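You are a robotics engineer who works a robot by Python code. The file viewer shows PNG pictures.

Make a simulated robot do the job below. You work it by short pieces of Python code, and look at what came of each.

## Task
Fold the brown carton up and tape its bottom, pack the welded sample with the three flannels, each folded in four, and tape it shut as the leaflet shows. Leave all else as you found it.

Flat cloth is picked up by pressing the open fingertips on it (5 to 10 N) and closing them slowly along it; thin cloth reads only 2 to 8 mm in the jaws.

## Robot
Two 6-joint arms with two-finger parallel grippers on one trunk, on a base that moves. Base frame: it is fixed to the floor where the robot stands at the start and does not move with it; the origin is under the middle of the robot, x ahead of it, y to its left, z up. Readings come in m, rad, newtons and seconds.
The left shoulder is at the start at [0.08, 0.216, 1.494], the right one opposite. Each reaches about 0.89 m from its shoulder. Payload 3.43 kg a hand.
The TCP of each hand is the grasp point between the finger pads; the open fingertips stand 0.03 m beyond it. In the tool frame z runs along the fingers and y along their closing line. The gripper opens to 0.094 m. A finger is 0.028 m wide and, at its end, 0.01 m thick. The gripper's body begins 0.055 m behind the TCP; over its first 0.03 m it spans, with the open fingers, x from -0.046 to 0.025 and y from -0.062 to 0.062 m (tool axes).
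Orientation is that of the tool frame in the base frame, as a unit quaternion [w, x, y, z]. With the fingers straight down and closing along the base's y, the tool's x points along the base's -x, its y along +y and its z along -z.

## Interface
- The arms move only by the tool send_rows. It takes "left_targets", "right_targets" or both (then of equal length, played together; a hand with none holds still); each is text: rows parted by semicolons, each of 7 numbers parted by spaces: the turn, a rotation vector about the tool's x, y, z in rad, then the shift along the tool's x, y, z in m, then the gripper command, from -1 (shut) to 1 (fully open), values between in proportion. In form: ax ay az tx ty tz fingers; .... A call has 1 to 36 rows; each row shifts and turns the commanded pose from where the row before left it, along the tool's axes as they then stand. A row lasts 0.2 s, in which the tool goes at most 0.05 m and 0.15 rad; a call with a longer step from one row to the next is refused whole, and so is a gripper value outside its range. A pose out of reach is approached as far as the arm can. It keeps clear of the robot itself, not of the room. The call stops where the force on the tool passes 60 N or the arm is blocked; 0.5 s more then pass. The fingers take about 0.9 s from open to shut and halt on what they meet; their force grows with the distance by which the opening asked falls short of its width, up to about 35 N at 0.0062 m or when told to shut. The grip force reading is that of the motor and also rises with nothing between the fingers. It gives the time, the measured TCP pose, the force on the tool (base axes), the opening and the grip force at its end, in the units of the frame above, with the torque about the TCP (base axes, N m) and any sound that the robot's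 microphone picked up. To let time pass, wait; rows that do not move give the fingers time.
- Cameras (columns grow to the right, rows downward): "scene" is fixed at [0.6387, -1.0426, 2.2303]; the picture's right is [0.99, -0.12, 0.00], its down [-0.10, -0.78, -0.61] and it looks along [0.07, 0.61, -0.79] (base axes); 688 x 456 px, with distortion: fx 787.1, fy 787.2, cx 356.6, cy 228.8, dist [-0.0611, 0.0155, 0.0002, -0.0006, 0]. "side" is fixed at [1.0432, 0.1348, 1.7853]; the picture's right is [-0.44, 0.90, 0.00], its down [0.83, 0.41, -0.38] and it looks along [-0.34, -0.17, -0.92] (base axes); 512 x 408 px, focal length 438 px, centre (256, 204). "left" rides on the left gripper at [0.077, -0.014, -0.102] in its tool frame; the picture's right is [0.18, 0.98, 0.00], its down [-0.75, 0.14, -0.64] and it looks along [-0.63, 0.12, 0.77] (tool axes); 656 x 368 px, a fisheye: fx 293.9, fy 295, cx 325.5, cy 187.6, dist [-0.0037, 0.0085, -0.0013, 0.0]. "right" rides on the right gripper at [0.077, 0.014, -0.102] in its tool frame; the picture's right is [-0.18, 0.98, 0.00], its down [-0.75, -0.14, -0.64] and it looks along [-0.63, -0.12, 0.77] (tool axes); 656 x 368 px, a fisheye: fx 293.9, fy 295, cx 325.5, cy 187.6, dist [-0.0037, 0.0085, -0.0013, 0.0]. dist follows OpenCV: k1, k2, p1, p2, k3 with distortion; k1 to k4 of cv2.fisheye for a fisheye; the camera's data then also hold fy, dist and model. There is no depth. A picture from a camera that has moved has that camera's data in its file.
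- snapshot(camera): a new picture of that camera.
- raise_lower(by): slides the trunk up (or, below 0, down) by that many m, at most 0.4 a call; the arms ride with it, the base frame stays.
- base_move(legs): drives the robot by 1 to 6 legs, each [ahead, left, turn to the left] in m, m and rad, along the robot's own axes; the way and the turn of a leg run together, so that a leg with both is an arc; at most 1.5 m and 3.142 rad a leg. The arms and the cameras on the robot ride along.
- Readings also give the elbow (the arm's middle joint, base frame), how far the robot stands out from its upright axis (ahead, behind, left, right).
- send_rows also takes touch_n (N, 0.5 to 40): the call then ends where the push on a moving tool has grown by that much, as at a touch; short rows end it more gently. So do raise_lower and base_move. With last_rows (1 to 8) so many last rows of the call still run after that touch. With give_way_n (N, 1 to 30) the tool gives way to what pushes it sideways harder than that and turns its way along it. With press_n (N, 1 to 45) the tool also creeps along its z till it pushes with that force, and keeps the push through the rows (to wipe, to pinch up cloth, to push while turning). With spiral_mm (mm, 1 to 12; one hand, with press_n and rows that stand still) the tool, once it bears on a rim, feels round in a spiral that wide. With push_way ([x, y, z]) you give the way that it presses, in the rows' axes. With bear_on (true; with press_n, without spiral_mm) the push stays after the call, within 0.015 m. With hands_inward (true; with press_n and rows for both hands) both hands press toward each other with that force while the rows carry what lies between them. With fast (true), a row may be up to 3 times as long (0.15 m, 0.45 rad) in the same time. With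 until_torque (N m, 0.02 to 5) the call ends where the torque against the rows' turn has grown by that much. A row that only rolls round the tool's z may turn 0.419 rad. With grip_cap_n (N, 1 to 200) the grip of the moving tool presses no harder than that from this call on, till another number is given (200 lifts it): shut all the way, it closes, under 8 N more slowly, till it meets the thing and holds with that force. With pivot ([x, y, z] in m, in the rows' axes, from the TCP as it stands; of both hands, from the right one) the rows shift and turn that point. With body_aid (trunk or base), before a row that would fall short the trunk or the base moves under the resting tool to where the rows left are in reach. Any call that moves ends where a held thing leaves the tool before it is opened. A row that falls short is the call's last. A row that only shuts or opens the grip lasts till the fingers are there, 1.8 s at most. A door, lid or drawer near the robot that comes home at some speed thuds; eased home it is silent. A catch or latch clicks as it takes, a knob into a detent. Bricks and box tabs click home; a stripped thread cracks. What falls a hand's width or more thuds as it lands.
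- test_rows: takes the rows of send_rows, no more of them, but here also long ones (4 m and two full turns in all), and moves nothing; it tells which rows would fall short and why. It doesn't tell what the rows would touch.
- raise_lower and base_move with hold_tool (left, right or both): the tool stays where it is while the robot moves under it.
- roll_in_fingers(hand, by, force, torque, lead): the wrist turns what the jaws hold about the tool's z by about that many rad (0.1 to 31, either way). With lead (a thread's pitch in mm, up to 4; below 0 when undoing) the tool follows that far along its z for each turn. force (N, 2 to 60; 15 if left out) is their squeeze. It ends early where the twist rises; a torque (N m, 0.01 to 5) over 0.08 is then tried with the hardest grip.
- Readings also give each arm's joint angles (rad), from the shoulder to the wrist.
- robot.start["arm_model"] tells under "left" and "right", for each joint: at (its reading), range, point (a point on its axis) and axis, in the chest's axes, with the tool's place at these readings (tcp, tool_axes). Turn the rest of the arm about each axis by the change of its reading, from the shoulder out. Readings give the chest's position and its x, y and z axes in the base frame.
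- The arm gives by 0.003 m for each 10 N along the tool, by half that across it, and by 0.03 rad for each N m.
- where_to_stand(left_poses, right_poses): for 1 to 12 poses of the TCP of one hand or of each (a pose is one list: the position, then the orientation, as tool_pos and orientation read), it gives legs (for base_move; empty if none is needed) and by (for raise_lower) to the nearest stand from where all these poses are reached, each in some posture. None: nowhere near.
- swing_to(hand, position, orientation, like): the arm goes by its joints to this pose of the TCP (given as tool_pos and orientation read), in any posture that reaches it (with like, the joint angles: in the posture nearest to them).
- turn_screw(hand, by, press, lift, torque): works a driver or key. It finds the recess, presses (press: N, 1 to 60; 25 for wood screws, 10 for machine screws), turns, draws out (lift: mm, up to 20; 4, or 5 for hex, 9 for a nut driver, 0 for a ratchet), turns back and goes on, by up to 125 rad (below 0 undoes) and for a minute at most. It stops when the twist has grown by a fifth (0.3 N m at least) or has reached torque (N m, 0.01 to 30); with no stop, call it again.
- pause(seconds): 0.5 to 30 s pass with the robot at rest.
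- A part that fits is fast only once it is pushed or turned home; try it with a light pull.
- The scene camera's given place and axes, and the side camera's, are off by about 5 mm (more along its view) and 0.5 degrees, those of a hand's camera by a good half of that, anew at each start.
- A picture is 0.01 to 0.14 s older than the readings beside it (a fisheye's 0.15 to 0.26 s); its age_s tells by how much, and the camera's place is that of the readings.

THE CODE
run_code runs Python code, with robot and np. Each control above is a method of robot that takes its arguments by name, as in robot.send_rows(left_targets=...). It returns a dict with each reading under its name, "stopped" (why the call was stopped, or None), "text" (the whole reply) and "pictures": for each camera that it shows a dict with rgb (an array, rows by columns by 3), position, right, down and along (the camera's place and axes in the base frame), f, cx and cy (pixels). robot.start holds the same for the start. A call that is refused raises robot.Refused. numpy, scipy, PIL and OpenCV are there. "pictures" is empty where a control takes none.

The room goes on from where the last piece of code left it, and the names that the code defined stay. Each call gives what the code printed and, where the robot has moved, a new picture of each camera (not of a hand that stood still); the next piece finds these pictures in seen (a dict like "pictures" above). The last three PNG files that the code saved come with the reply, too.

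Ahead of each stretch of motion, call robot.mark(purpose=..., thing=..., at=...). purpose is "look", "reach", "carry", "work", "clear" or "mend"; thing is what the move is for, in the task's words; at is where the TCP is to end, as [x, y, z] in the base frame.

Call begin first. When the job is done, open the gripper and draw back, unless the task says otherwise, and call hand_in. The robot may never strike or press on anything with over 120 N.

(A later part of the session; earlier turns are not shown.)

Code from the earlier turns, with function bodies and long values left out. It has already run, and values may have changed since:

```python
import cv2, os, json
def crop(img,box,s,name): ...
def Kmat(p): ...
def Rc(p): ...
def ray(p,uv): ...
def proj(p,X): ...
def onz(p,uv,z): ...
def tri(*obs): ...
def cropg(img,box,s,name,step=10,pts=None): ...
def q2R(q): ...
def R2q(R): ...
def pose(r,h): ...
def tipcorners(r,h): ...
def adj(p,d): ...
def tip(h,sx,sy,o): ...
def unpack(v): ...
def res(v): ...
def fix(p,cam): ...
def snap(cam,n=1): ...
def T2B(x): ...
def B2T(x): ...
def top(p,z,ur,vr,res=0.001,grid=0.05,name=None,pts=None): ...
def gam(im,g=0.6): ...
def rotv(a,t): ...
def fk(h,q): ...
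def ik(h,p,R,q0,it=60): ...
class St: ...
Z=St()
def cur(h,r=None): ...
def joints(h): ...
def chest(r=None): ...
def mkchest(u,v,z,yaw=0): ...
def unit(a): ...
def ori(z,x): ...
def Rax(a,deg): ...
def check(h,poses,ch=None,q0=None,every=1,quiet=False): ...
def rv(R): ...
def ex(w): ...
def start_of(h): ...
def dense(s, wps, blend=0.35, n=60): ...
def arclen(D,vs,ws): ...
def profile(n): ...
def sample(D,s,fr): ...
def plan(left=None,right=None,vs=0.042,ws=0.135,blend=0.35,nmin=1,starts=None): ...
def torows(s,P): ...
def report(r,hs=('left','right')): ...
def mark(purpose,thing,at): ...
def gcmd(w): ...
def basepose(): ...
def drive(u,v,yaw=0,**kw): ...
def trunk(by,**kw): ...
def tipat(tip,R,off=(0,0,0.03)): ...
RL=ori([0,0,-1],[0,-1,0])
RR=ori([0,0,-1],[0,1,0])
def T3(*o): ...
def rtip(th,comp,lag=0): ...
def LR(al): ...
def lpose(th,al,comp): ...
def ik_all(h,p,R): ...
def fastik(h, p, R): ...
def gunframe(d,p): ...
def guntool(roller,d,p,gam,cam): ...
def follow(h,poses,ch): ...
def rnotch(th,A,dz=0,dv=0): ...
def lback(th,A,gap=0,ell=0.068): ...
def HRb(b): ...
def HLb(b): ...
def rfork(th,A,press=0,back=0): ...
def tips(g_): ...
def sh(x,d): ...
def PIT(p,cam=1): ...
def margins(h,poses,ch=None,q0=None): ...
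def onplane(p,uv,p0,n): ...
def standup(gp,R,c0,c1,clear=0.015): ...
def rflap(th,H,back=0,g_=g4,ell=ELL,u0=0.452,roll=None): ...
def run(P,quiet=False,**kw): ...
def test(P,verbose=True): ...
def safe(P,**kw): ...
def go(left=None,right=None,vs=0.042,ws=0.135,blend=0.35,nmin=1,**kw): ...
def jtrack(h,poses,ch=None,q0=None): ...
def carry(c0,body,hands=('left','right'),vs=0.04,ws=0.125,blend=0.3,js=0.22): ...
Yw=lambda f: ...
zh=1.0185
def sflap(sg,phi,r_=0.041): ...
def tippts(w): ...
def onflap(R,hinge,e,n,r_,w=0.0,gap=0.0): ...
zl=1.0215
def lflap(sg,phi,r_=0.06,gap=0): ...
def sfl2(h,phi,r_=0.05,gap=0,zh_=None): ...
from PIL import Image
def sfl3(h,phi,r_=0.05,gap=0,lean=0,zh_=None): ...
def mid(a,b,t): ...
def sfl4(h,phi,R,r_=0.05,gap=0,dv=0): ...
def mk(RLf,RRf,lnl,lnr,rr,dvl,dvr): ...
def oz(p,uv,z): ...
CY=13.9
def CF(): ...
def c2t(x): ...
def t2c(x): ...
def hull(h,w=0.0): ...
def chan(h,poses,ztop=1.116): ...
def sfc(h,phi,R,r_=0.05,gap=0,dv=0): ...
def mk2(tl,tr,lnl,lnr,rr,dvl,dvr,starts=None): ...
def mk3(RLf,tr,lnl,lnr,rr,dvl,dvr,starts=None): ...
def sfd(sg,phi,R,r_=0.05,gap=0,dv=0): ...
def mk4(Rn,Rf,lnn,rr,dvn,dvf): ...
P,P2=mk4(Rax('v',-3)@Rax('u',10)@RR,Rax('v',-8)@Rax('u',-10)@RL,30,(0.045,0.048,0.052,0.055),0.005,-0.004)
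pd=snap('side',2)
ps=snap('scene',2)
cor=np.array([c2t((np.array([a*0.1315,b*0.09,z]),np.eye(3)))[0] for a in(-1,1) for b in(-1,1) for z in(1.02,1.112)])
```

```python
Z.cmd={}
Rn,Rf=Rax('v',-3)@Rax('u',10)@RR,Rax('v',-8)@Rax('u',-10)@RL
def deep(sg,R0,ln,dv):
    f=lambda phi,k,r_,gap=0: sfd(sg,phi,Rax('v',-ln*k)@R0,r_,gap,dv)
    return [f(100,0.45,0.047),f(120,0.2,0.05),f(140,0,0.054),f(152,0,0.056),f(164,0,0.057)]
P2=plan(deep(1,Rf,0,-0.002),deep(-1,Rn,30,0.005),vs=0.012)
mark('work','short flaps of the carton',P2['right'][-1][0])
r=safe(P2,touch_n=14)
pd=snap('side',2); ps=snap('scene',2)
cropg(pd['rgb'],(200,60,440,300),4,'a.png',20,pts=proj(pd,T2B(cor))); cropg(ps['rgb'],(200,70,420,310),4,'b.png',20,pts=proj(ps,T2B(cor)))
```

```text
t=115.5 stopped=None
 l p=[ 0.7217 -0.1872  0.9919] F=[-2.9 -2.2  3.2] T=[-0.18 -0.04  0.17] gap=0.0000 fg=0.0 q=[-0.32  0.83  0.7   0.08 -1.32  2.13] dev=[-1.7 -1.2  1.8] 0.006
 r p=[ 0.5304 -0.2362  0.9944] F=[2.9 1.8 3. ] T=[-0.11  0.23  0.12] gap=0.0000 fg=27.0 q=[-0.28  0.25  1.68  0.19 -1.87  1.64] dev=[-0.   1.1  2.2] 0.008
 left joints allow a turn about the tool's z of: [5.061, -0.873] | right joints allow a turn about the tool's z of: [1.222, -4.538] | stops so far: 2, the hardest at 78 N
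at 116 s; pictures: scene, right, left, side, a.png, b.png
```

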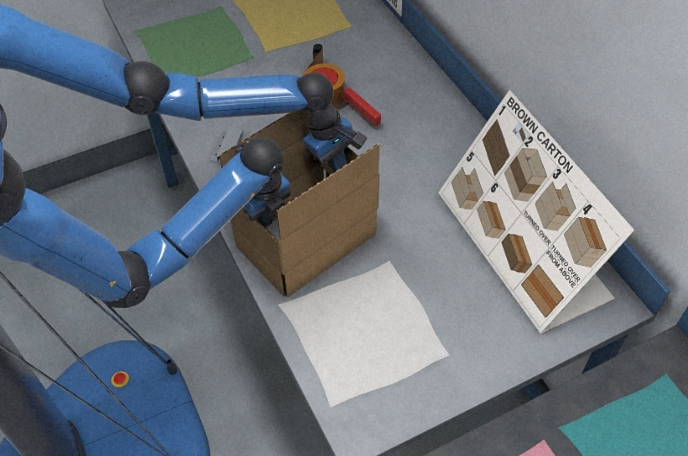

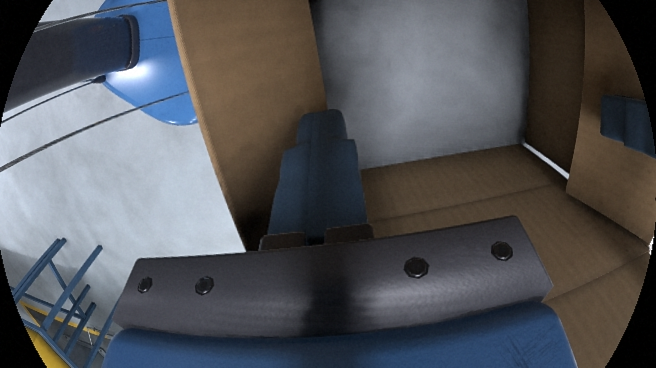

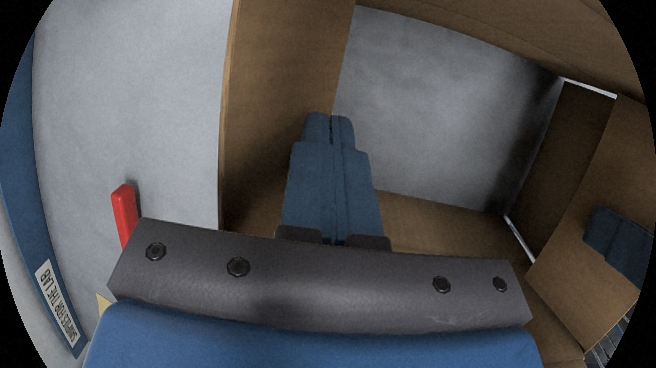

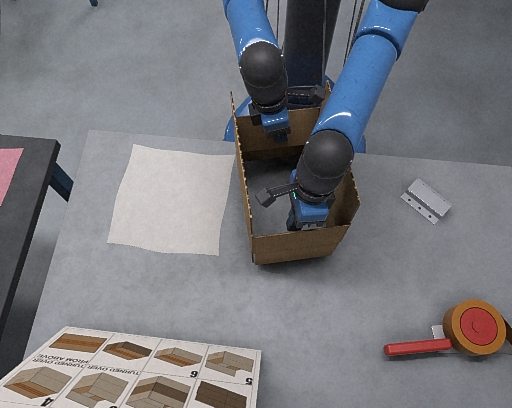

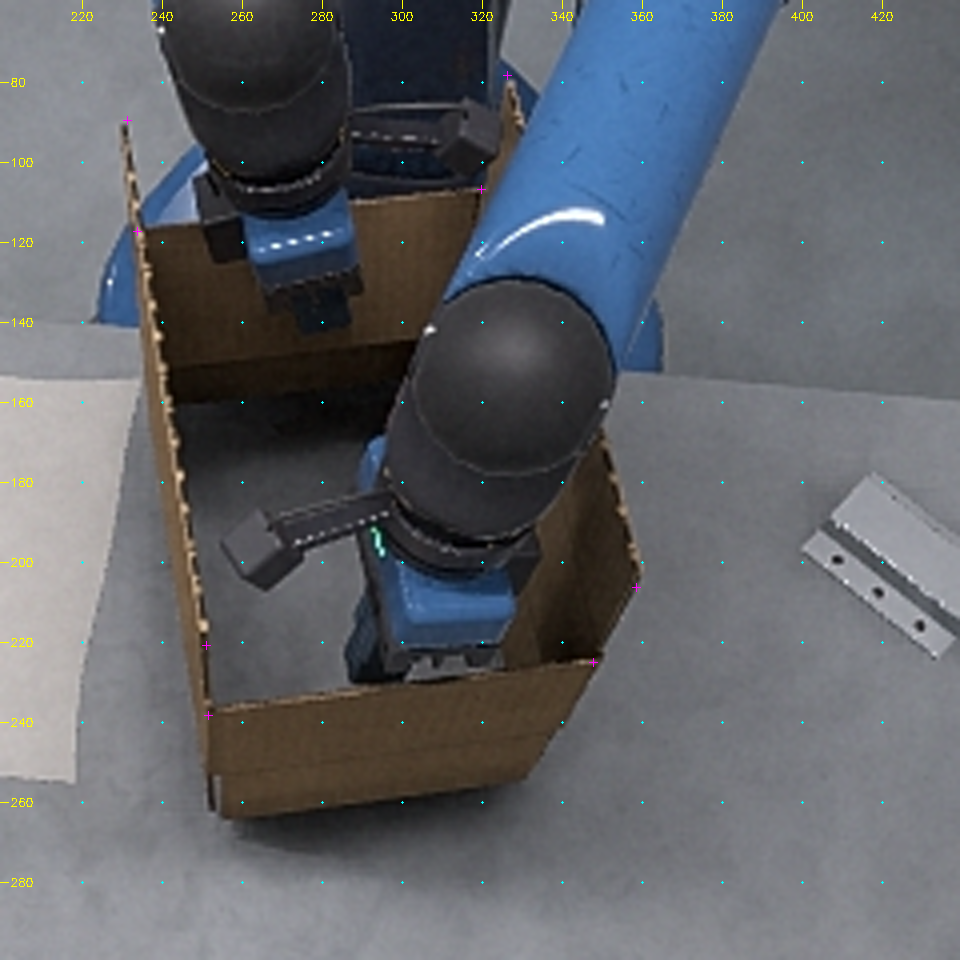

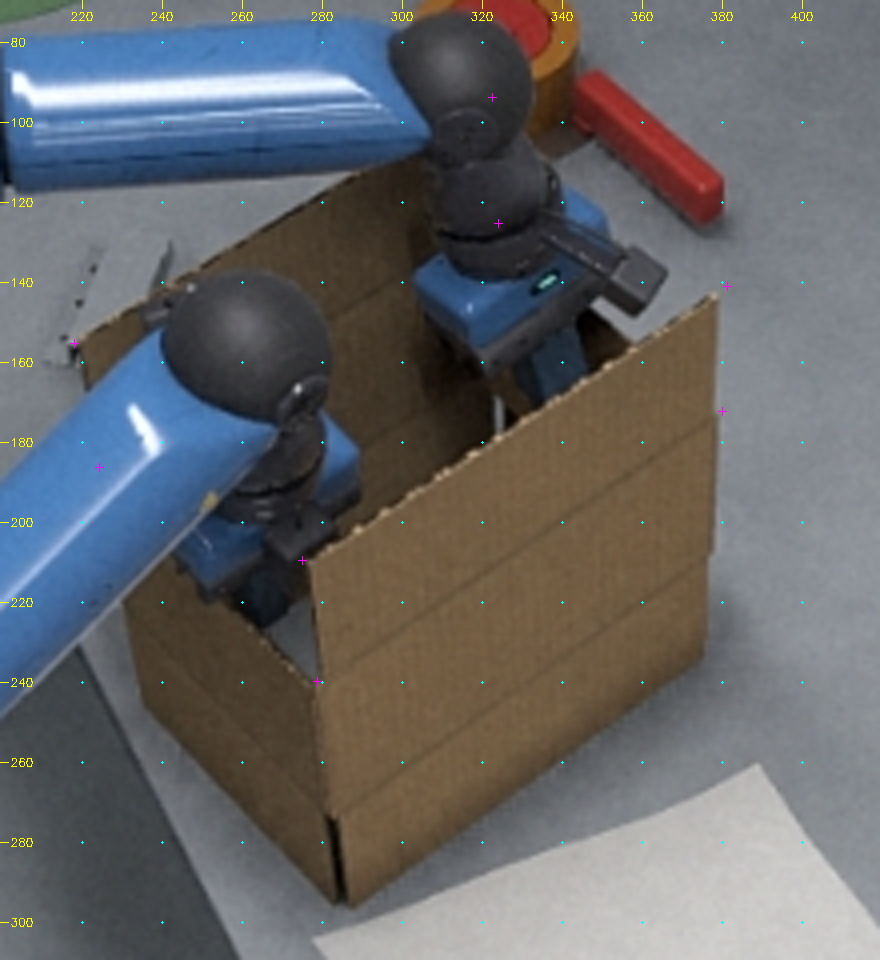

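```python
pl=snap('left',2); pr=snap('right',2)
def edge(sg,phi,n=7):
    t=np.radians(phi); return np.array([c2t((np.array([sg*(0.13-0.09*np.sin(t)),b,zh+0.09*np.cos(t)]),np.eye(3)))[0] for b in np.linspace(-0.085,0.085,n)])
ims=[]
for p_ in(pl,pr):
    im=cv2.resize(gam(p_['rgb'],0.7) if False else p_['rgb'],None,fx=2,fy=2,interpolation=cv2.INTER_CUBIC).copy()
    for phi,c in((150,(255,0,0)),(160,(0,255,0)),(170,(0,255,255))):
        for sg in(-1,1):
            for u,v in proj(p_,T2B(edge(sg,phi,9))): cv2.circle(im,(int(2*u+.5),int(2*v+.5)),2,c,-1)
    ims.append(im)
Image.fromarray(np.vstack(ims)).save('a.png')
```

```text
at 116 s; pictures: a.png
```

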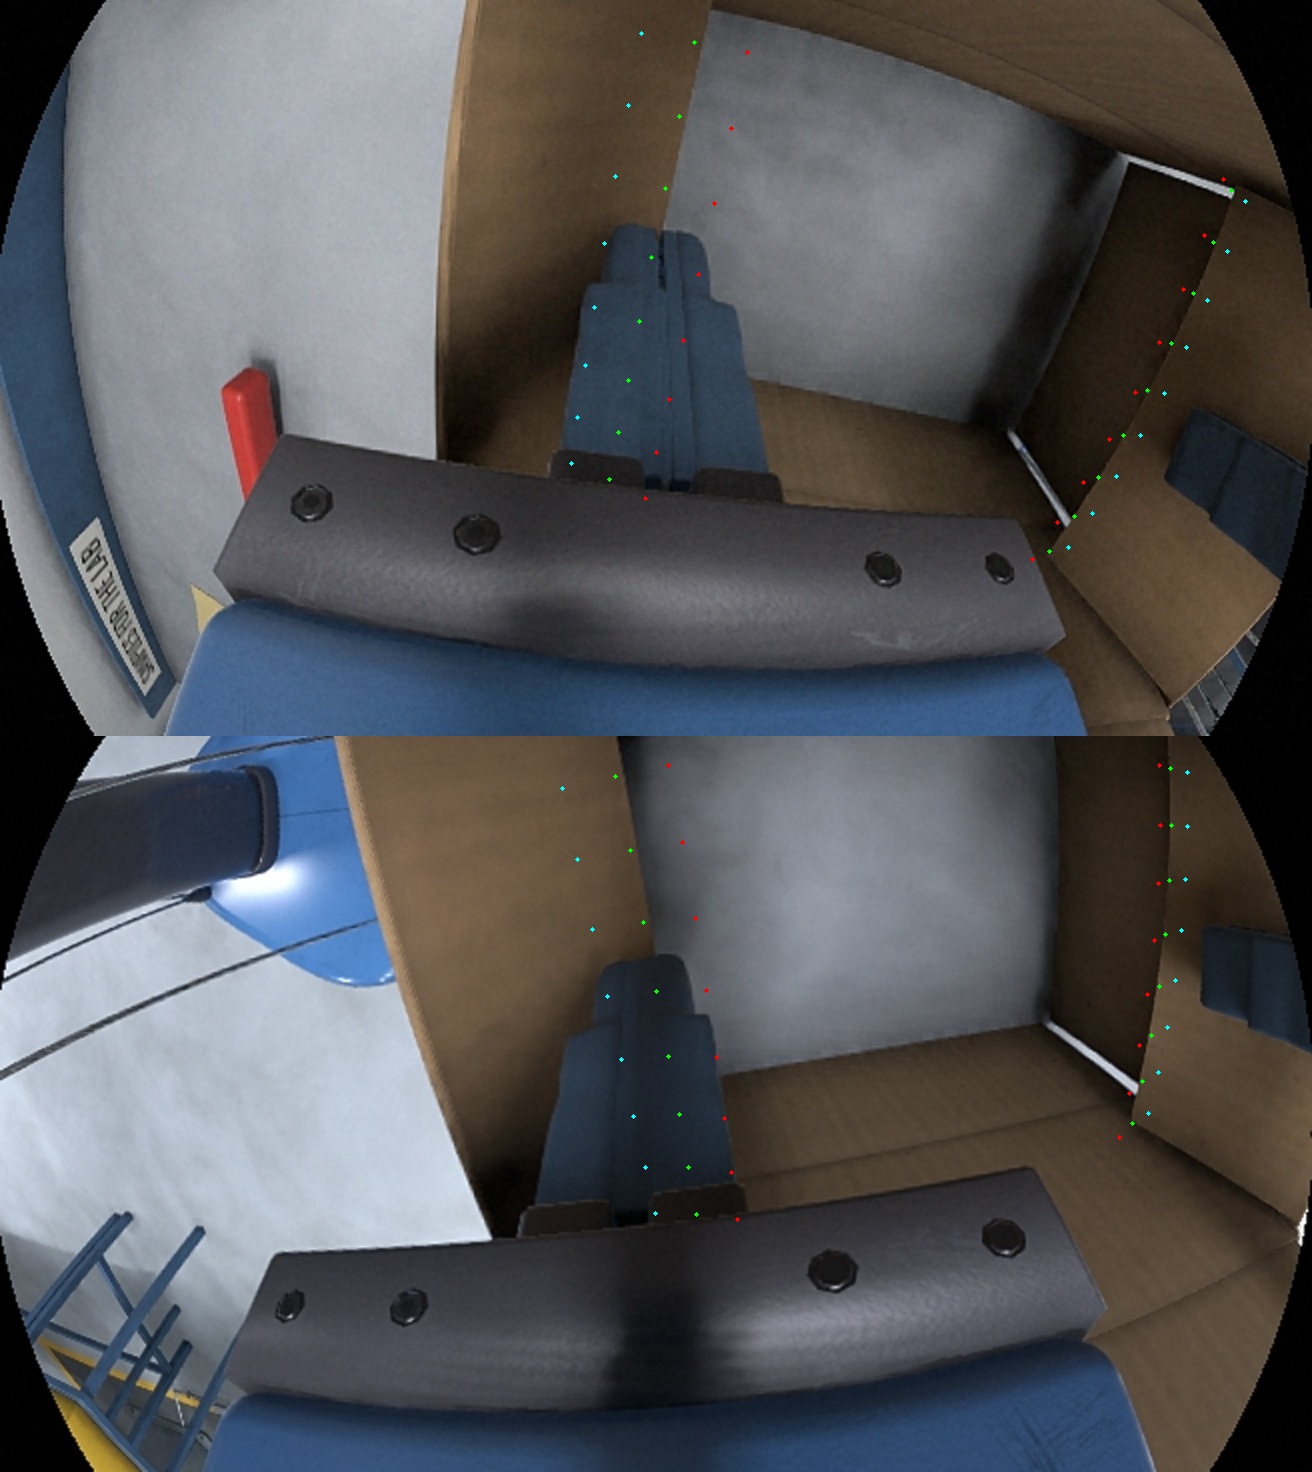

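```python
def lfl(sg,phi,r_=0.06,gap=0,du=0,lean=12):
    t=np.radians(phi); R=Rax('u',-sg*np.interp(phi,[0,90],[42,36]))@Rax('v',-lean)@(RL if sg>0 else RR)
    e=np.array([0,-sg*np.sin(t),np.cos(t)]); n=np.array([0,sg*np.cos(t),np.sin(t)])
    return c2t((onflap(R,np.array([du,sg*0.0895,zl]),e,n,r_,0,gap),R,-1))
def cpt(a,b,z): return c2t((np.array([a,b,z],float),np.eye(3)))[0]
W={}
for h,sg,R0,ln,dv in(('left',1,Rf,0,-0.002),('right',-1,Rn,30,0.005)):
    f=lambda phi,k,r_,gap=0: sfd(sg,phi,Rax('v',-ln*k)@R0,r_,gap,dv)
    e=lfl(sg,0,0.06,0.014); up=f(80,0.8,0.05,0.015)
    W[h]=[f(140,0,0.054,0.002),f(115,0.2,0.052,0.004),up,(cpt(sg*0.075,sg*0.025,1.165),mid(up[1],e[1],0.25),-1),(cpt(sg*0.02,sg*0.135,1.17),mid(up[1],e[1],0.8),-1),sh(e,Rax('z',CY)@[0,sg*0.006,0.012]),e]
P=plan(W['left'],W['right'],vs=0.036)
P2=plan(*[[lfl(sg,a) for a in(0,15,30,45,60,75,89)] for sg in(1,-1)],vs=0.015,starts={h:P[h][-1] for h in P})
for h in P:
    print(margins(h,P[h]+P2[h]))
    for x in P[h]:
        p,R=t2c(x)[:2]; X=p+tippts(0)@R.T; print(h[0],'tip v %.3f..%.3f zmin %.3f u %.3f'%(X[:,1].min(),X[:,1].max(),X[:,2].min(),X[:,0].mean()))
print(len(P['left']),len(P2['left'])); test({h:P[h]+P2[h] for h in P})
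```

```text
mar [1.52 1.36 0.64 2.24 0.14 0.77]  min|q6| 1.36 maxdq 0.16 Dmax 0.658 end [-0.25  0.3   1.69  0.41 -1.47  2.22]
l tip v -0.016..0.013 zmin 0.967 u 0.094
l tip v -0.016..0.013 zmin 0.986 u 0.081
l tip v -0.016..0.013 zmin 1.015 u 0.078
l tip v -0.015..0.013 zmin 1.044 u 0.087
l tip v -0.010..0.019 zmin 1.074 u 0.086
l tip v -0.003..0.025 zmin 1.104 u 0.083
l tip v 0.011..0.040 zmin 1.128 u 0.075
l tip v 0.036..0.065 zmin 1.133 u 0.062
l tip v 0.062..0.090 zmin 1.135 u 0.048
l tip v 0.089..0.116 zmin 1.136 u 0.034
l tip v 0.107..0.134 zmin 1.122 u 0.019
l tip v 0.111..0.137 zmin 1.094 u 0.007
l tip v 0.112..0.138 zmin 1.073 u -0.000
l tip v 0.107..0.133 zmin 1.063 u -0.000
mar [ 1.59  1.31  0.5   2.06 -0.01  1.33]  min|q6| 1.74 maxdq 0.18 Dmax 0.592 end [-0.04  0.48  1.41  0.66 -1.74  1.59]
r tip v -0.010..0.019 zmin 0.968 u -0.092
r tip v -0.010..0.019 zmin 0.988 u -0.078
r tip v -0.010..0.019 zmin 1.012 u -0.076
r tip v -0.010..0.019 zmin 1.028 u -0.078
r tip v -0.013..0.016 zmin 1.056 u -0.078
r tip v -0.020..0.009 zmin 1.087 u -0.073
r tip v -0.030..-0.001 zmin 1.117 u -0.066
r tip v -0.052..-0.023 zmin 1.133 u -0.054
r tip v -0.080..-0.051 zmin 1.134 u -0.040
r tip v -0.107..-0.079 zmin 1.136 u -0.026
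r tip v -0.132..-0.105 zmin 1.128 u -0.012
r tip v -0.137..-0.110 zmin 1.097 u -0.005
r tip v -0.138..-0.112 zmin 1.073 u -0.000
r tip v -0.133..-0.107 zmin 1.063 u -0.000
14 10
TEST: every row is in reach
at 116 s; pictures: scene, side
```

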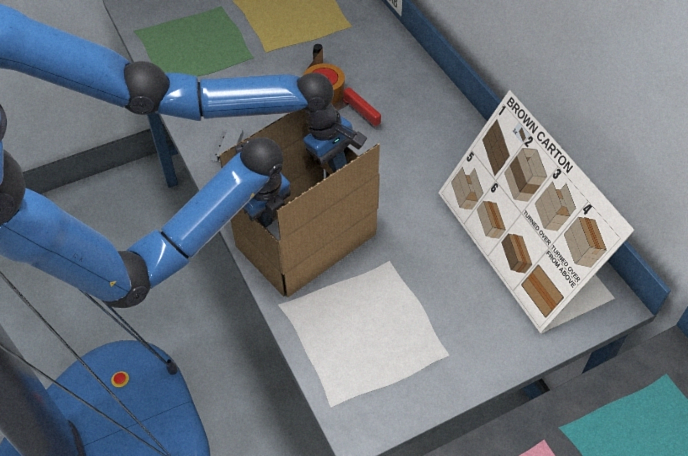

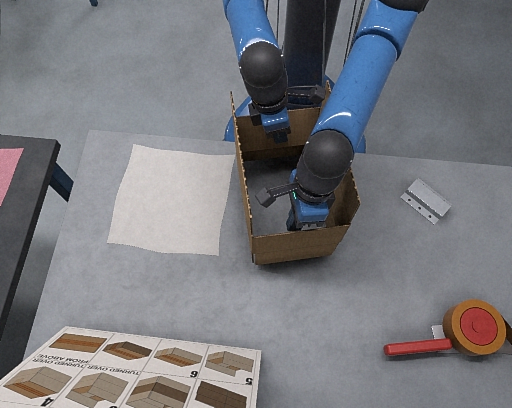

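```python
LN={1:12,-1:22}
for h,sg,R0,ln,dv in(('left',1,Rf,0,-0.002),('right',-1,Rn,30,0.005)):
    f=lambda phi,k,r_,gap=0: sfd(sg,phi,Rax('v',-ln*k)@R0,r_,gap,dv)
    e=lfl(sg,0,0.06,0.014,lean=LN[sg]); up=f(80,0.8,0.05,0.015)
    W[h]=[f(140,0,0.054,0.002),f(115,0.2,0.052,0.004),up,(cpt(sg*0.075,sg*0.025,1.165),mid(up[1],e[1],0.25),-1),(cpt(sg*0.02,sg*0.11,1.168),mid(up[1],e[1],0.8),-1),(np.r_[e[0][:2],1.155],e[1],-1)]
P=plan(W['left'],W['right'],vs=0.034)
for h in P: print(margins(h,P[h]))
mark('reach','long flaps of the carton',P['right'][-1][0])
r=safe(P)
pd=snap('side',3); ps=snap('scene',3)
cropg(pd['rgb'],(200,60,440,300),4,'a.png',20,pts=proj(pd,T2B(cor))); cropg(ps['rgb'],(200,70,420,310),4,'b.png',20,pts=proj(ps,T2B(cor)))
```

```text
mar [1.52 1.37 0.57 2.23 0.16 0.78]  min|q6| 1.36 maxdq 0.17 Dmax 0.657 end [ 0.01  0.29  2.    0.63 -1.77  2.2 ]
mar [1.59 1.31 0.49 2.01 0.07 1.32]  min|q6| 1.75 maxdq 0.14 Dmax 0.538 end [ 0.19  0.54  1.55  0.85 -1.86  1.63]
t=118.6 stopped=None
 l p=[ 0.5906 -0.0799  1.1555] F=[-0.1  0.4  0.5] T=[0.07 0.1  0.19] gap=0.0000 fg=0.1 q=[ 0.01  0.28  2.    0.64 -1.77  2.21] dev=[0.  0.6 0.5] 0.007
 r p=[ 0.6524 -0.3479  1.1545] F=[-1.7  1.6  0.2] T=[ 0.02 -0.3  -0.25] gap=0.0000 fg=27.2 q=[ 0.19  0.54  1.55  0.86 -1.86  1.63] dev=[ 0.6  0.5 -0.5] 0.007
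 left joints allow a turn about the tool's z of: [5.061, -0.698] | right joints allow a turn about the tool's z of: [1.222, -4.538] | stops so far: 2, the hardest at 78 N
at 119 s; pictures: scene, right, left, side, a.png, b.png
```

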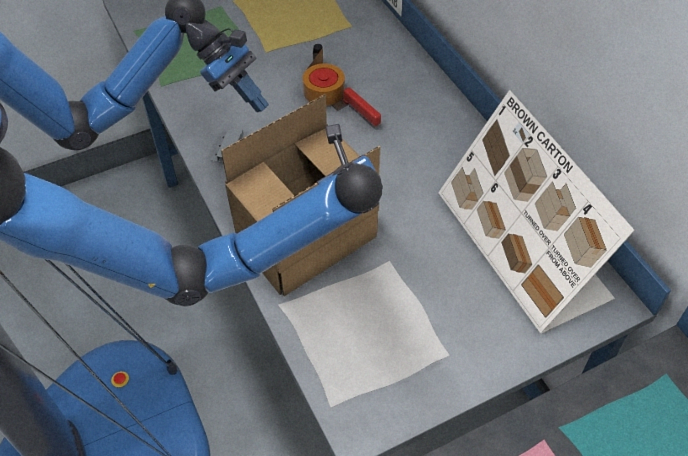

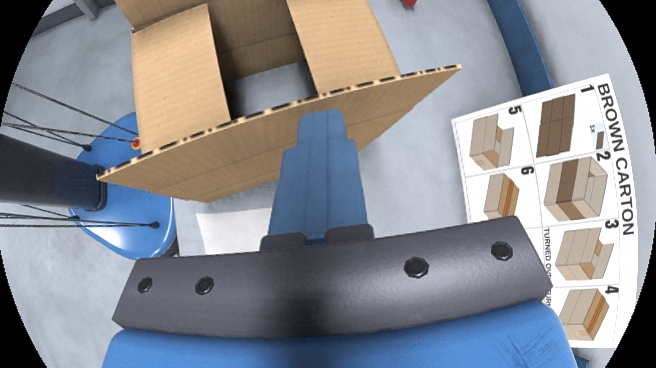

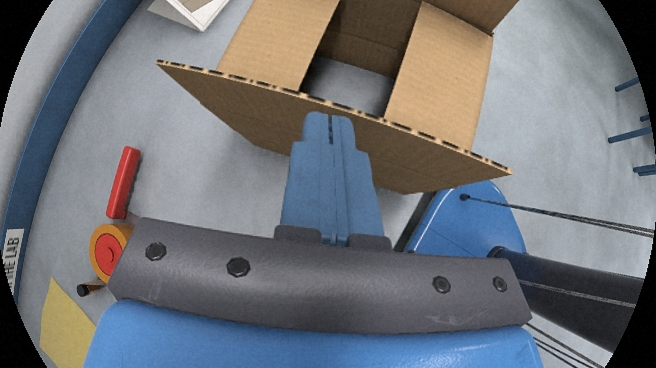

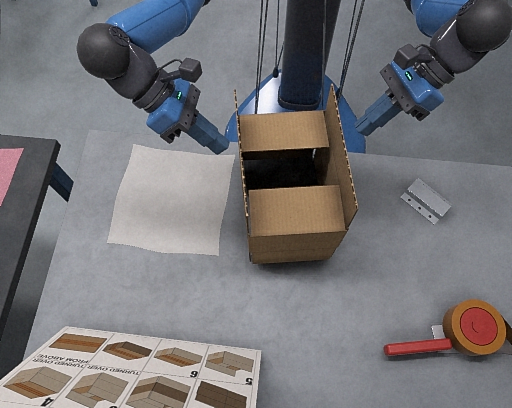

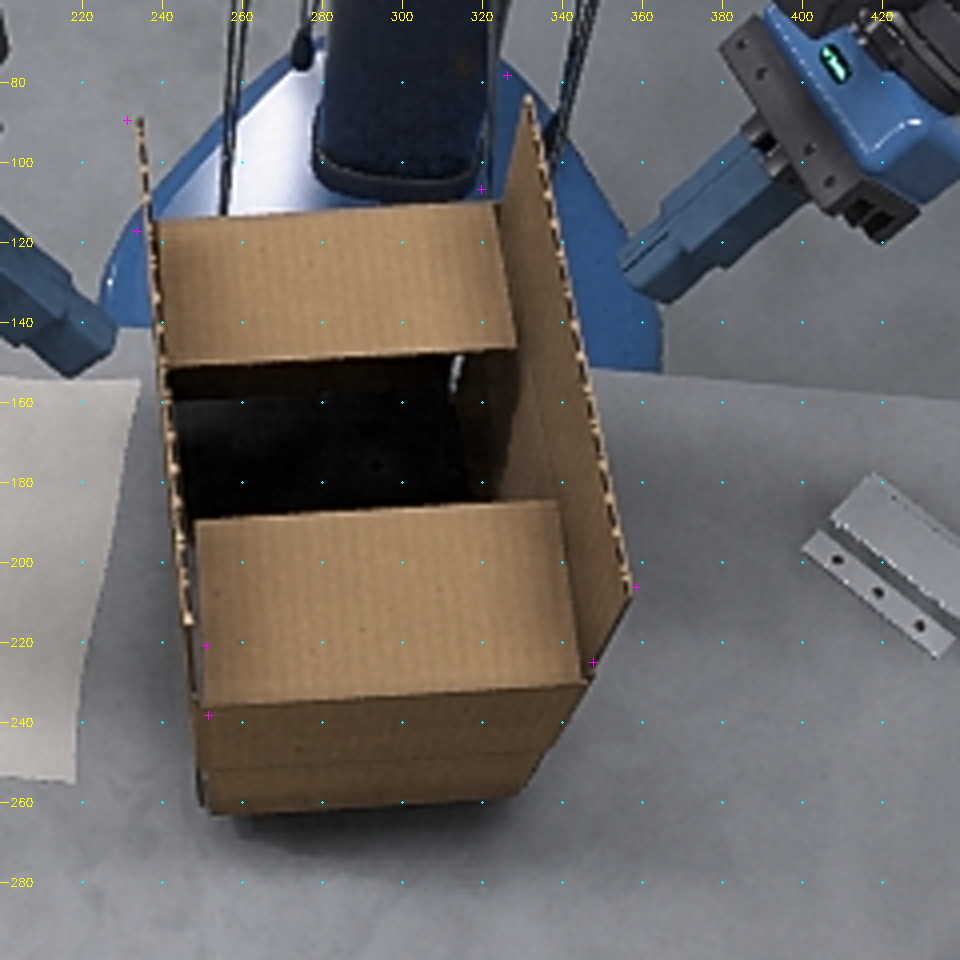

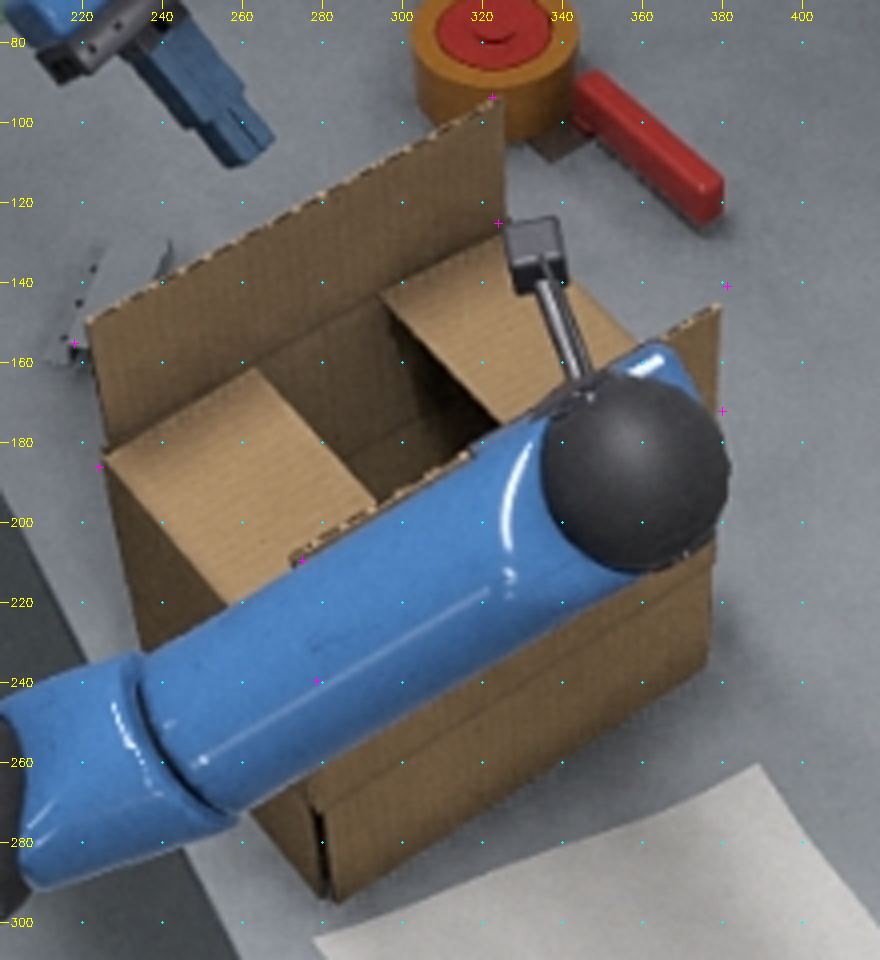

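```python
pl=snap('left',2); pr=snap('right',2)
C4=np.array([oz(pd,uv,1.02) for uv in[(238.5,115),(324,110),(346.5,229.5),(250,235.5)]]); print(C4.round(4))
F4=np.array([oz(pd,uv,1.112) for uv in[(234,89),(331.3,83.3),(357,208),(246.5,215)]]); print(F4.round(4))
for X in(C4,F4):
    d=(X[3]-X[0]+X[2]-X[1])/2; e=(X[1]-X[0]+X[2]-X[3])/2
    print(X.mean(0).round(4),np.degrees(np.arctan2(d[1],d[0])).round(1),(np.degrees(np.arctan2(e[1],e[0]))-90).round(1),np.linalg.norm(d).round(4),np.linalg.norm(e).round(4))
print('near flap corner',T3((pd,(328.3,146.5)),(ps,(264,161.5)),(pr,(209,3))))
print('far flap corner',T3((pd,(338,184.5)),(ps,(294.5,143))))
print('flap top',T3((pd,(331.3,83.3)),(ps,(221,149)),(pl,(513,173))),T3((pd,(357,208)),(ps,(325.5,93.5)),(pl,(157,61))))
```

```text
[[ 0.5169 -0.3225  1.02  ]
 [ 0.4871 -0.1477  1.02  ]
 [ 0.7446 -0.0959  1.02  ]
 [ 0.7739 -0.2717  1.02  ]]
[[ 0.522  -0.3269  1.112 ]
 [ 0.491  -0.1471  1.112 ]
 [ 0.7389 -0.0963  1.112 ]
 [ 0.7694 -0.2768  1.112 ]]
[ 0.6307 -0.2094  1.02  ] 11.3 9.6 0.2623 0.1777
[ 0.6303 -0.2118  1.112 ] 11.5 9.7 0.2527 0.1828
near flap corner (array([ 0.578 , -0.1364,  1.0273]), [0.0008, 0.0014, 0.0019])
far flap corner (array([ 0.6561, -0.1146,  1.0231]), [0.0, 0.0])
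flap top (array([ 0.4908, -0.1465,  1.114 ]), [0.0016, 0.0007, 0.0011]) (array([ 0.7395, -0.0968,  1.1127]), [0.0005, 0.0012, 0.0012])
at 119 s; pictures: none, as the robot has not moved
```

```python
CC=np.array([0.6305,-0.2105]); CY=11.2
P=plan(*[[lfl(sg,0,0.064,0.012,lean=LN[sg]),lfl(sg,2,0.062,0.003,lean=LN[sg])] for sg in(1,-1)],vs=0.03)
P2=plan(*[[lfl(sg,a,0.062,lean=LN[sg]) for a in(15,30,45,60,75,88)] for sg in(1,-1)],vs=0.012,starts={h:P[h][-1] for h in P})
print(test({h:P[h]+P2[h] for h in P}))
mark('reach','long flaps of the carton',P['right'][-1][0])
r=safe(P)
if not r['bad']:
    mark('work','long flaps of the carton',P2['right'][-1][0])
    r=run(P2,touch_n=12)
pd=snap('side',3); ps=snap('scene',3)
cropg(pd['rgb'],(200,60,440,300),4,'a.png',20); cropg(ps['rgb'],(200,70,420,310),4,'b.png',20)
```

```text
TEST: every row is in reach
True
t=119.8 stopped=None
 l p=[ 0.5995 -0.0899  1.0967] F=[0.3 0.5 0.2] T=[-0.11  0.2   0.  ] gap=0.0000 fg=0.1 q=[-0.01  0.24  1.85  0.64 -1.64  2.07] dev=[-0.7 -0.1 -0.1] 0.007
 r p=[ 0.6443 -0.3336  1.096 ] F=[ 1.1 -1.   1. ] T=[ 0.13  0.14 -0.17] gap=0.0000 fg=28.0 q=[ 0.16  0.44  1.52  0.82 -1.73  1.58] dev=[ 0.7  0.7 -0.4] 0.011
 left joints allow a turn about the tool's z of: [5.061, -0.873] | right joints allow a turn about the tool's z of: [1.396, -4.538] | stops so far: 2, the hardest at 78 N
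t=124.8 stopped=None
 l p=[ 0.617 -0.177  1.063] F=[0.2 3.8 3.6] T=[ 0.08 -0.13  0.21] gap=0.0000 fg=0.2 q=[-0.24  0.31  1.68  0.44 -1.49  2.17] dev=[-0.8  1.3  3.3] 0.005
 r p=[ 0.6261 -0.2473  1.0627] F=[ 0.  -4.5  6.9] T=[-0.19  0.15 -0.06] gap=0.0000 fg=27.5 q=[-0.05  0.35  1.6   0.65 -1.59  1.66] dev=[ 0.  -1.4  3.4] 0.006
 left joints allow a turn about the tool's z of: [5.061, -0.698] | right joints allow a turn about the tool's z of: [1.222, -4.538] | stops so far: 2, the hardest at 78 N
at 125 s; pictures: scene, right, left, side, a.png, b.png
```

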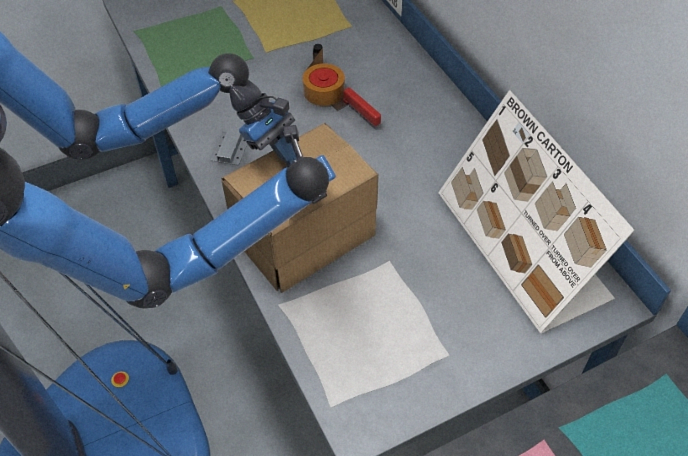

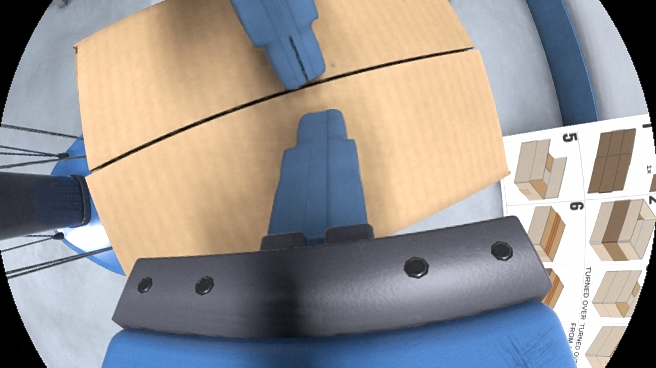

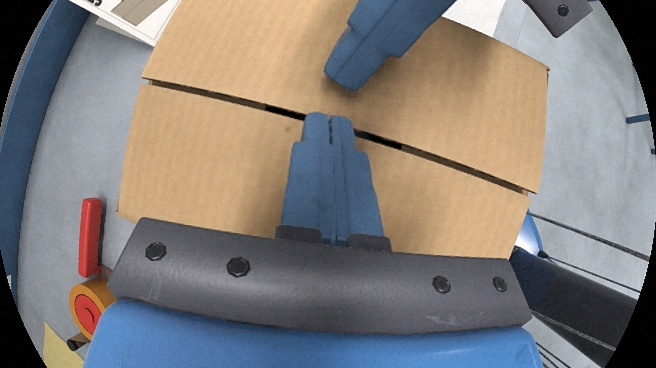

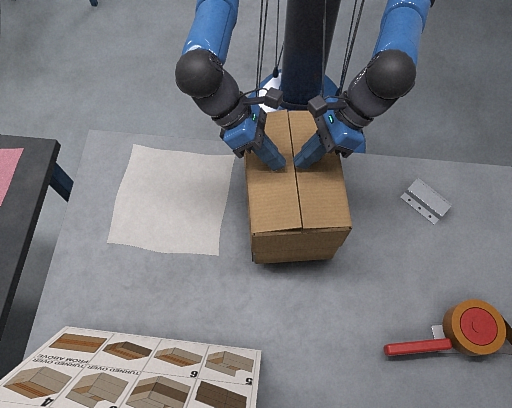

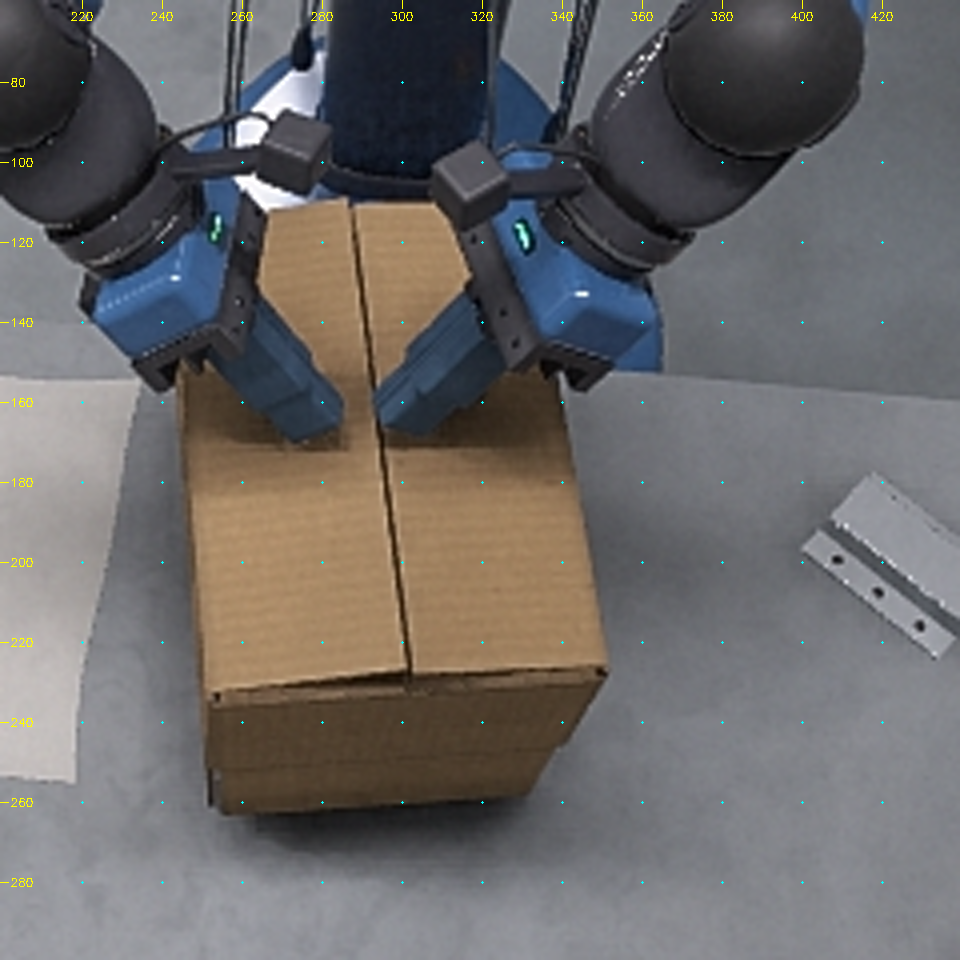

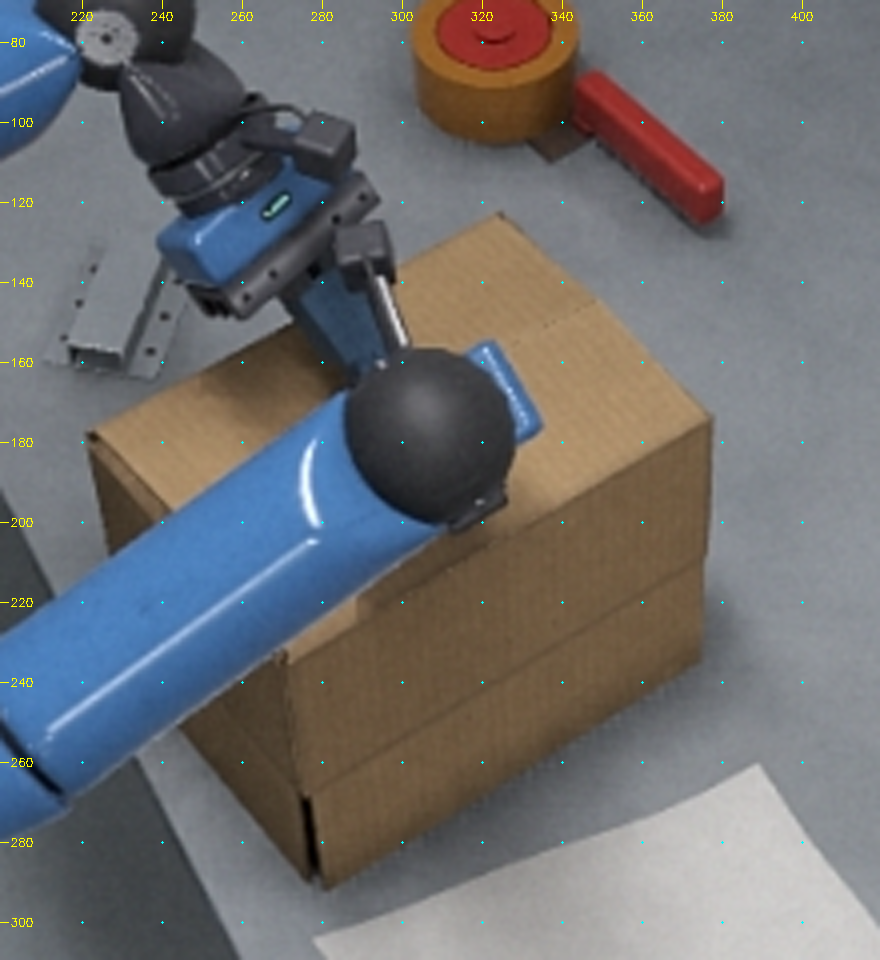

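```python
pl=snap('left',2); pr=snap('right',2)
C4=np.array([oz(pd,uv,1.021) for uv in[(252,234),(351,228)]]+[oz(ps,uv,1.021) for uv in[(221.5,178),(325,122.5),(377.5,173.5),(271,235)]]); print(C4.round(4))
print('seam far',T3((pd,(301.8,227)),(pl,(146,80.5)),(pr,(473,47.5))),'near',T3((pd,(287.5,110.5)),(pl,(533,193)),(pr,(89,173))))
UU=np.array([1.,0,0]); RRAD=0.011
def stroke(zt,pf=115,pt=48,pn=-20):
    L=0.133; o=[]
    o+=[(np.array([L+RRAD,0,zt-0.058]),pf),(np.array([L+RRAD,0,zt]),pf-8),(np.array([L,0,zt+RRAD]),pf-32),(np.array([0.07,0,zt+RRAD]),pt+8),(np.array([0,0,zt+RRAD]),pt),(np.array([-0.08,0,zt+RRAD]),pt-5),(np.array([-L,0,zt+RRAD]),pt-22),(np.array([-L-RRAD,0,zt]),pn+18),(np.array([-L-RRAD,0,zt-0.058]),pn)]
    return o
def lhold(u,v,psi,pit,zt,w=0.094,dz=0):
    R=Rax('z',-psi)@PIT(pit); X=tippts(w)@R.T; p=np.array([u,v,zt+dz])-np.r_[(R@[0.014,0,0.03])[:2],X[:,2].min()]
    return (p,R,gcmd(w))
zt=1.0235
res=[]
for gam_ in(0,15,30):
    S_=stroke(zt); RP=[guntool(x,-UU,p,gam_,-1) for x,p in S_]
    ends=np.array([x+0.31*G[:,0]+0.015*G[:,1] for (x,p),(_,_,G) in zip(S_,RP)])
    LP=[lhold(-0.07,0,50,45,zt,dz=0.07)[:2],lhold(-0.07,0,50,45,zt)[:2],lhold(-0.02,0.06,80,50,zt)[:2]]
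    for bu in np.arange(-0.70,-0.38,0.02):
      for bv in np.arange(-0.3,0.31,0.04):
        for yaw in(-45,-30,-15,0,15,30):
          for z in(1.2,1.26,1.32,1.38,1.44):
            ch=mkchest(bu,bv,z,np.radians(yaw))
            cl=min(np.linalg.norm(ends[:,:2]-[bu,bv],axis=1).min(),min(np.linalg.norm(x[0][:2]-[bu,bv]) for x in RP)-0.06)
            if cl<0.17: continue
            m,Q=follow('right',[x[:2] for x in RP],ch)
            if m<0: continue
            ml,Ql=follow('left',LP,ch)
            res.append((min(m,ml,(cl-0.17)*4),m,ml,cl,gam_,bu,bv,yaw,z))
res.sort(reverse=True)
for x in res[:20]: print(np.round(x,3))
```

```text
[[ 0.771  -0.2683  1.021 ]
 [ 0.7412 -0.0879  1.021 ]
 [ 0.4832 -0.1339  1.021 ]
 [ 0.7411 -0.0873  1.021 ]
 [ 0.772  -0.2694  1.021 ]
 [ 0.5146 -0.3146  1.021 ]]
seam far (array([ 0.7511, -0.1789,  1.0307]), [0.0007, 0.002, 0.002]) near (array([ 0.508 , -0.2238,  1.0396]), [0.0014, 0.001, 0.0005])
[ 0.108  0.135  0.108  0.228 15.    -0.52  -0.22  30.     1.44 ]
[ 0.095  0.095  0.095  0.209  0.    -0.56  -0.18  30.     1.38 ]
[ 0.093  0.147  0.093  0.26  15.    -0.52  -0.26  30.     1.44 ]
[ 0.093  0.143  0.093  0.26  30.    -0.52  -0.26  30.     1.44 ]
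[ 0.09   0.09   0.171  0.2   15.    -0.54  -0.18  30.     1.44 ]
[ 0.088  0.124  0.131  0.192  0.    -0.52  -0.18  30.     1.44 ]
[ 0.087  0.087  0.151  0.236 30.    -0.54  -0.22  30.     1.44 ]
[ 0.083  0.083  0.151  0.236 15.    -0.54  -0.22  30.     1.44 ]
[ 0.082  0.082  0.171  0.2    0.    -0.54  -0.18  30.     1.44 ]
[ 0.081  0.081  0.108  0.228 30.    -0.52  -0.22  30.     1.44 ]
[ 0.069  0.069  0.131  0.192 15.    -0.52  -0.18  30.     1.44 ]
[ 0.069  0.119  0.069  0.216 15.    -0.5   -0.22  30.     1.44 ]
[ 0.069  0.075  0.069  0.216 30.    -0.5   -0.22  30.     1.44 ]
[ 0.065  0.065  0.108  0.228  0.    -0.52  -0.22  30.     1.44 ]
[ 0.063  0.063  0.077  0.245  0.    -0.56  -0.22  30.     1.38 ]
[ 0.059  0.089  0.096  0.185  0.    -0.5   -0.18  30.     1.44 ]
[ 0.053  0.06   0.053  0.2    0.    -0.54  -0.18  30.     1.38 ]
[ 0.053  0.053  0.096  0.185 15.    -0.5   -0.18  30.     1.44 ]
[ 0.05   0.199  0.05   0.248 15.    -0.5   -0.26  30.     1.44 ]
[ 0.05   0.165  0.05   0.248 30.    -0.5   -0.26  30.     1.44 ]
at 125 s; pictures: none, as the robot has not moved
```

```python
def armpts(h,q,ch,pose_):
    c,C=ch; _,_,Pq,_=fk(h,q); Pq=Pq@C.T+c; s,e,w=Pq[1],Pq[2],Pq[4]; p,R=pose_[:2]
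    L=[(s+(e-s)*t,0.058) for t in np.linspace(0,1,8)]+[(e+(w-e)*t,0.048-0.008*t) for t in np.linspace(0,1,8)]
    L+=[(p+R@np.array(x),r_) for x,r_ in(((0,0,-0.16),0.04),((0,0,-0.12),0.042),((-0.01,0.035,-0.08),0.04),((-0.01,-0.035,-0.08),0.04),((-0.04,0,-0.08),0.028),((0.08,0,-0.103),0.024))]
    return np.array([np.r_[a,b] for a,b in L])
def gunpts(x,G):
    a,s,n=G.T; L=[(x+0.117*a-0.04*s+0.03*(np.cos(t)*a+np.sin(t)*s),0.036) for t in np.arange(6)*np.pi/3]+[(x+k*a,0.028) for k in(0,0.04)]+[(x+k*a+0.2*(k-0.2)*s,0.024) for k in(0.16,0.2,0.24,0.285)]+[(x+0.19*a+0.015*n,0.03)]
    return np.array([np.r_[a,b] for a,b in L])
def dist(A_,B_): return (np.linalg.norm(A_[:,None,:3]-B_[None,:,:3],axis=2)-A_[:,None,3]-B_[None,:,3]).min()
def mastd(A_,ch):
    c,C=ch; X=(A_[:,:3]-c)@C; rad=0.085+np.clip(1.3-A_[:,2],0,1)*0.085
    return (np.hypot(X[:,0],X[:,1])-rad-A_[:,3]).min()
def evalstand(ch,S_,gam_,LPs):
    RP=[guntool(x,-UU,p,gam_,-1) for x,p in S_]
    m,Q=follow('right',[x[:2] for x in RP],ch)
    if m<0: return None
    ml,Ql=follow('left',[x[:2] for x in LPs],ch)
    if ml<0: return None
    c1=c2=9
    for (x,p),rp,q,lp,ql in zip(S_,RP,Q,LPs,Ql):
        A_=np.vstack([armpts('right',q,ch,rp)[8:],gunpts(x,rp[2])]); B_=armpts('left',ql,ch,lp)
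        c1=min(c1,dist(A_,B_[:17])); c2=min(c2,mastd(A_,ch))
    return m,ml,c1,c2
import time; t0=time.time()
La=lhold(-0.07,0,50,45,zt); Lb=lhold(0.0,0.06,75,45,zt)
S_=stroke(zt); LPs=[La]*4+[Lb]*5
res=[]
for gam_ in(0,20):
    for bu in np.arange(-0.62,-0.40,0.02):
      for bv in np.arange(-0.3,0.31,0.04):
        for yaw in(-15,0,10,20,30,40):
          for z in(1.26,1.32,1.38,1.44):
            e=evalstand(mkchest(bu,bv,z,np.radians(yaw)),S_,gam_,LPs)
            if e: res.append((min(e[0],e[1],e[2]*3,e[3]*3),*e,gam_,bu,bv,yaw,z))
res.sort(reverse=True)
for x in res[:10]: print(np.round(x,3))
print(time.time()-t0)
```

```text
[ 0.147  0.158  0.17   0.05   0.049  0.    -0.56  -0.18  40.     1.44 ]
[ 0.129  0.148  0.348  0.045  0.043  0.    -0.54  -0.18  40.     1.44 ]
[ 0.12   0.142  0.296  0.052  0.04   0.    -0.54  -0.14  30.     1.44 ]
[ 0.103  0.103  0.303  0.042  0.038  0.    -0.52  -0.18  40.     1.44 ]
[ 0.09   0.09   0.119  0.044  0.04   0.    -0.54  -0.14  20.     1.38 ]
[ 0.082  0.082  0.266  0.035  0.056  0.    -0.54  -0.18  30.     1.44 ]
[ 0.081  0.095  0.195  0.027  0.066  0.    -0.56  -0.18  30.     1.38 ]
[ 0.079  0.107  0.23   0.026  0.055  0.    -0.54  -0.22  40.     1.44 ]
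[ 0.077  0.124  0.226  0.026  0.038  0.    -0.52  -0.18  30.     1.44 ]
[ 0.077  0.118  0.376  0.067  0.026  0.    -0.54  -0.14  40.     1.44 ]
10.154274940490723
at 125 s; pictures: none, as the robot has not moved
```

```python
def scan(S_,LPs,gams,bus,bvs,yaws,zs):
    res=[]
    for gam_ in gams:
      for bu in bus:
        for bv in bvs:
          for yaw in yaws:
            for z in zs:
                e=evalstand(mkchest(bu,bv,z,np.radians(yaw)),S_,gam_,LPs)
                if e: res.append((min(e[0],e[1],e[2]*3,e[3]*3),*e,gam_,bu,bv,yaw,z))
    res.sort(reverse=True); return res
r1=scan(S_[:5],LPs[:5],(10,),np.arange(-0.58,-0.38,0.03),np.arange(-0.16,0.13,0.04),(-10,0,10,20),(1.28,1.34,1.40,1.46))
r2=scan(S_[4:],LPs[4:],(10,),np.arange(-0.76,-0.54,0.03),np.arange(-0.16,0.13,0.04),(-10,0,10,20),(1.28,1.34,1.40,1.46))
for x in r1[:6]+r2[:6]: print(np.round(x,3))
r3=scan(S_,LPs,(0,10,20),np.arange(-0.58,-0.51,0.015),np.arange(-0.2,-0.09,0.025),(25,35,45,55),(1.38,1.41,1.44,1.47))
for x in r3[:8]: print(np.round(x,3))
```

```text
[ 0.214  0.222  0.223  0.071  0.076 10.    -0.49  -0.12  20.     1.46 ]
[ 0.207  0.213  0.207  0.071  0.08  10.    -0.46  -0.08  10.     1.46 ]
[ 0.196  0.196  0.208  0.071  0.074 10.    -0.43   0.     0.     1.46 ]
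[ 0.19   0.19   0.273  0.071  0.07  10.    -0.46  -0.04  10.     1.46 ]
[ 0.183  0.192  0.275  0.071  0.061 10.    -0.49  -0.08  20.     1.46 ]
[ 0.177  0.21   0.177  0.071  0.08  10.    -0.43  -0.04   0.     1.46 ]
[  0.291   0.301   0.389   0.105   0.097  10.     -0.76    0.12  -10.      1.4  ]
[  0.283   0.33    0.393   0.105   0.094  10.     -0.76    0.12  -10.      1.28 ]
[  0.277   0.314   0.497   0.105   0.092  10.     -0.76    0.12  -10.      1.34 ]
[  0.267   0.398   0.443   0.105   0.089  10.     -0.76    0.08  -10.      1.4  ]
[  0.255   0.396   0.34    0.105   0.085  10.     -0.76    0.08  -10.      1.28 ]
[  0.253   0.41    0.442   0.105   0.084  10.     -0.76    0.08  -10.      1.34 ]
[ 0.148  0.166  0.35   0.06   0.049  0.    -0.55  -0.15  35.     1.44 ]
[ 0.135  0.135  0.336  0.051  0.057  0.    -0.55  -0.175 35.     1.44 ]
[ 0.131  0.131  0.314  0.048  0.06   0.    -0.565 -0.175 35.     1.41 ]
[ 0.129  0.168  0.299  0.043  0.05   0.    -0.535 -0.175 35.     1.44 ]
[ 0.122  0.122  0.364  0.047  0.05   0.    -0.535 -0.175 35.     1.47 ]
[ 0.118  0.149  0.367  0.069  0.039  0.    -0.55  -0.125 35.     1.44 ]
[ 0.117  0.155  0.379  0.061  0.039  0.    -0.535 -0.15  35.     1.47 ]
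[ 0.117  0.144  0.315  0.052  0.039  0.    -0.535 -0.15  35.     1.44 ]
at 125 s; pictures: none, as the robot has not moved
```

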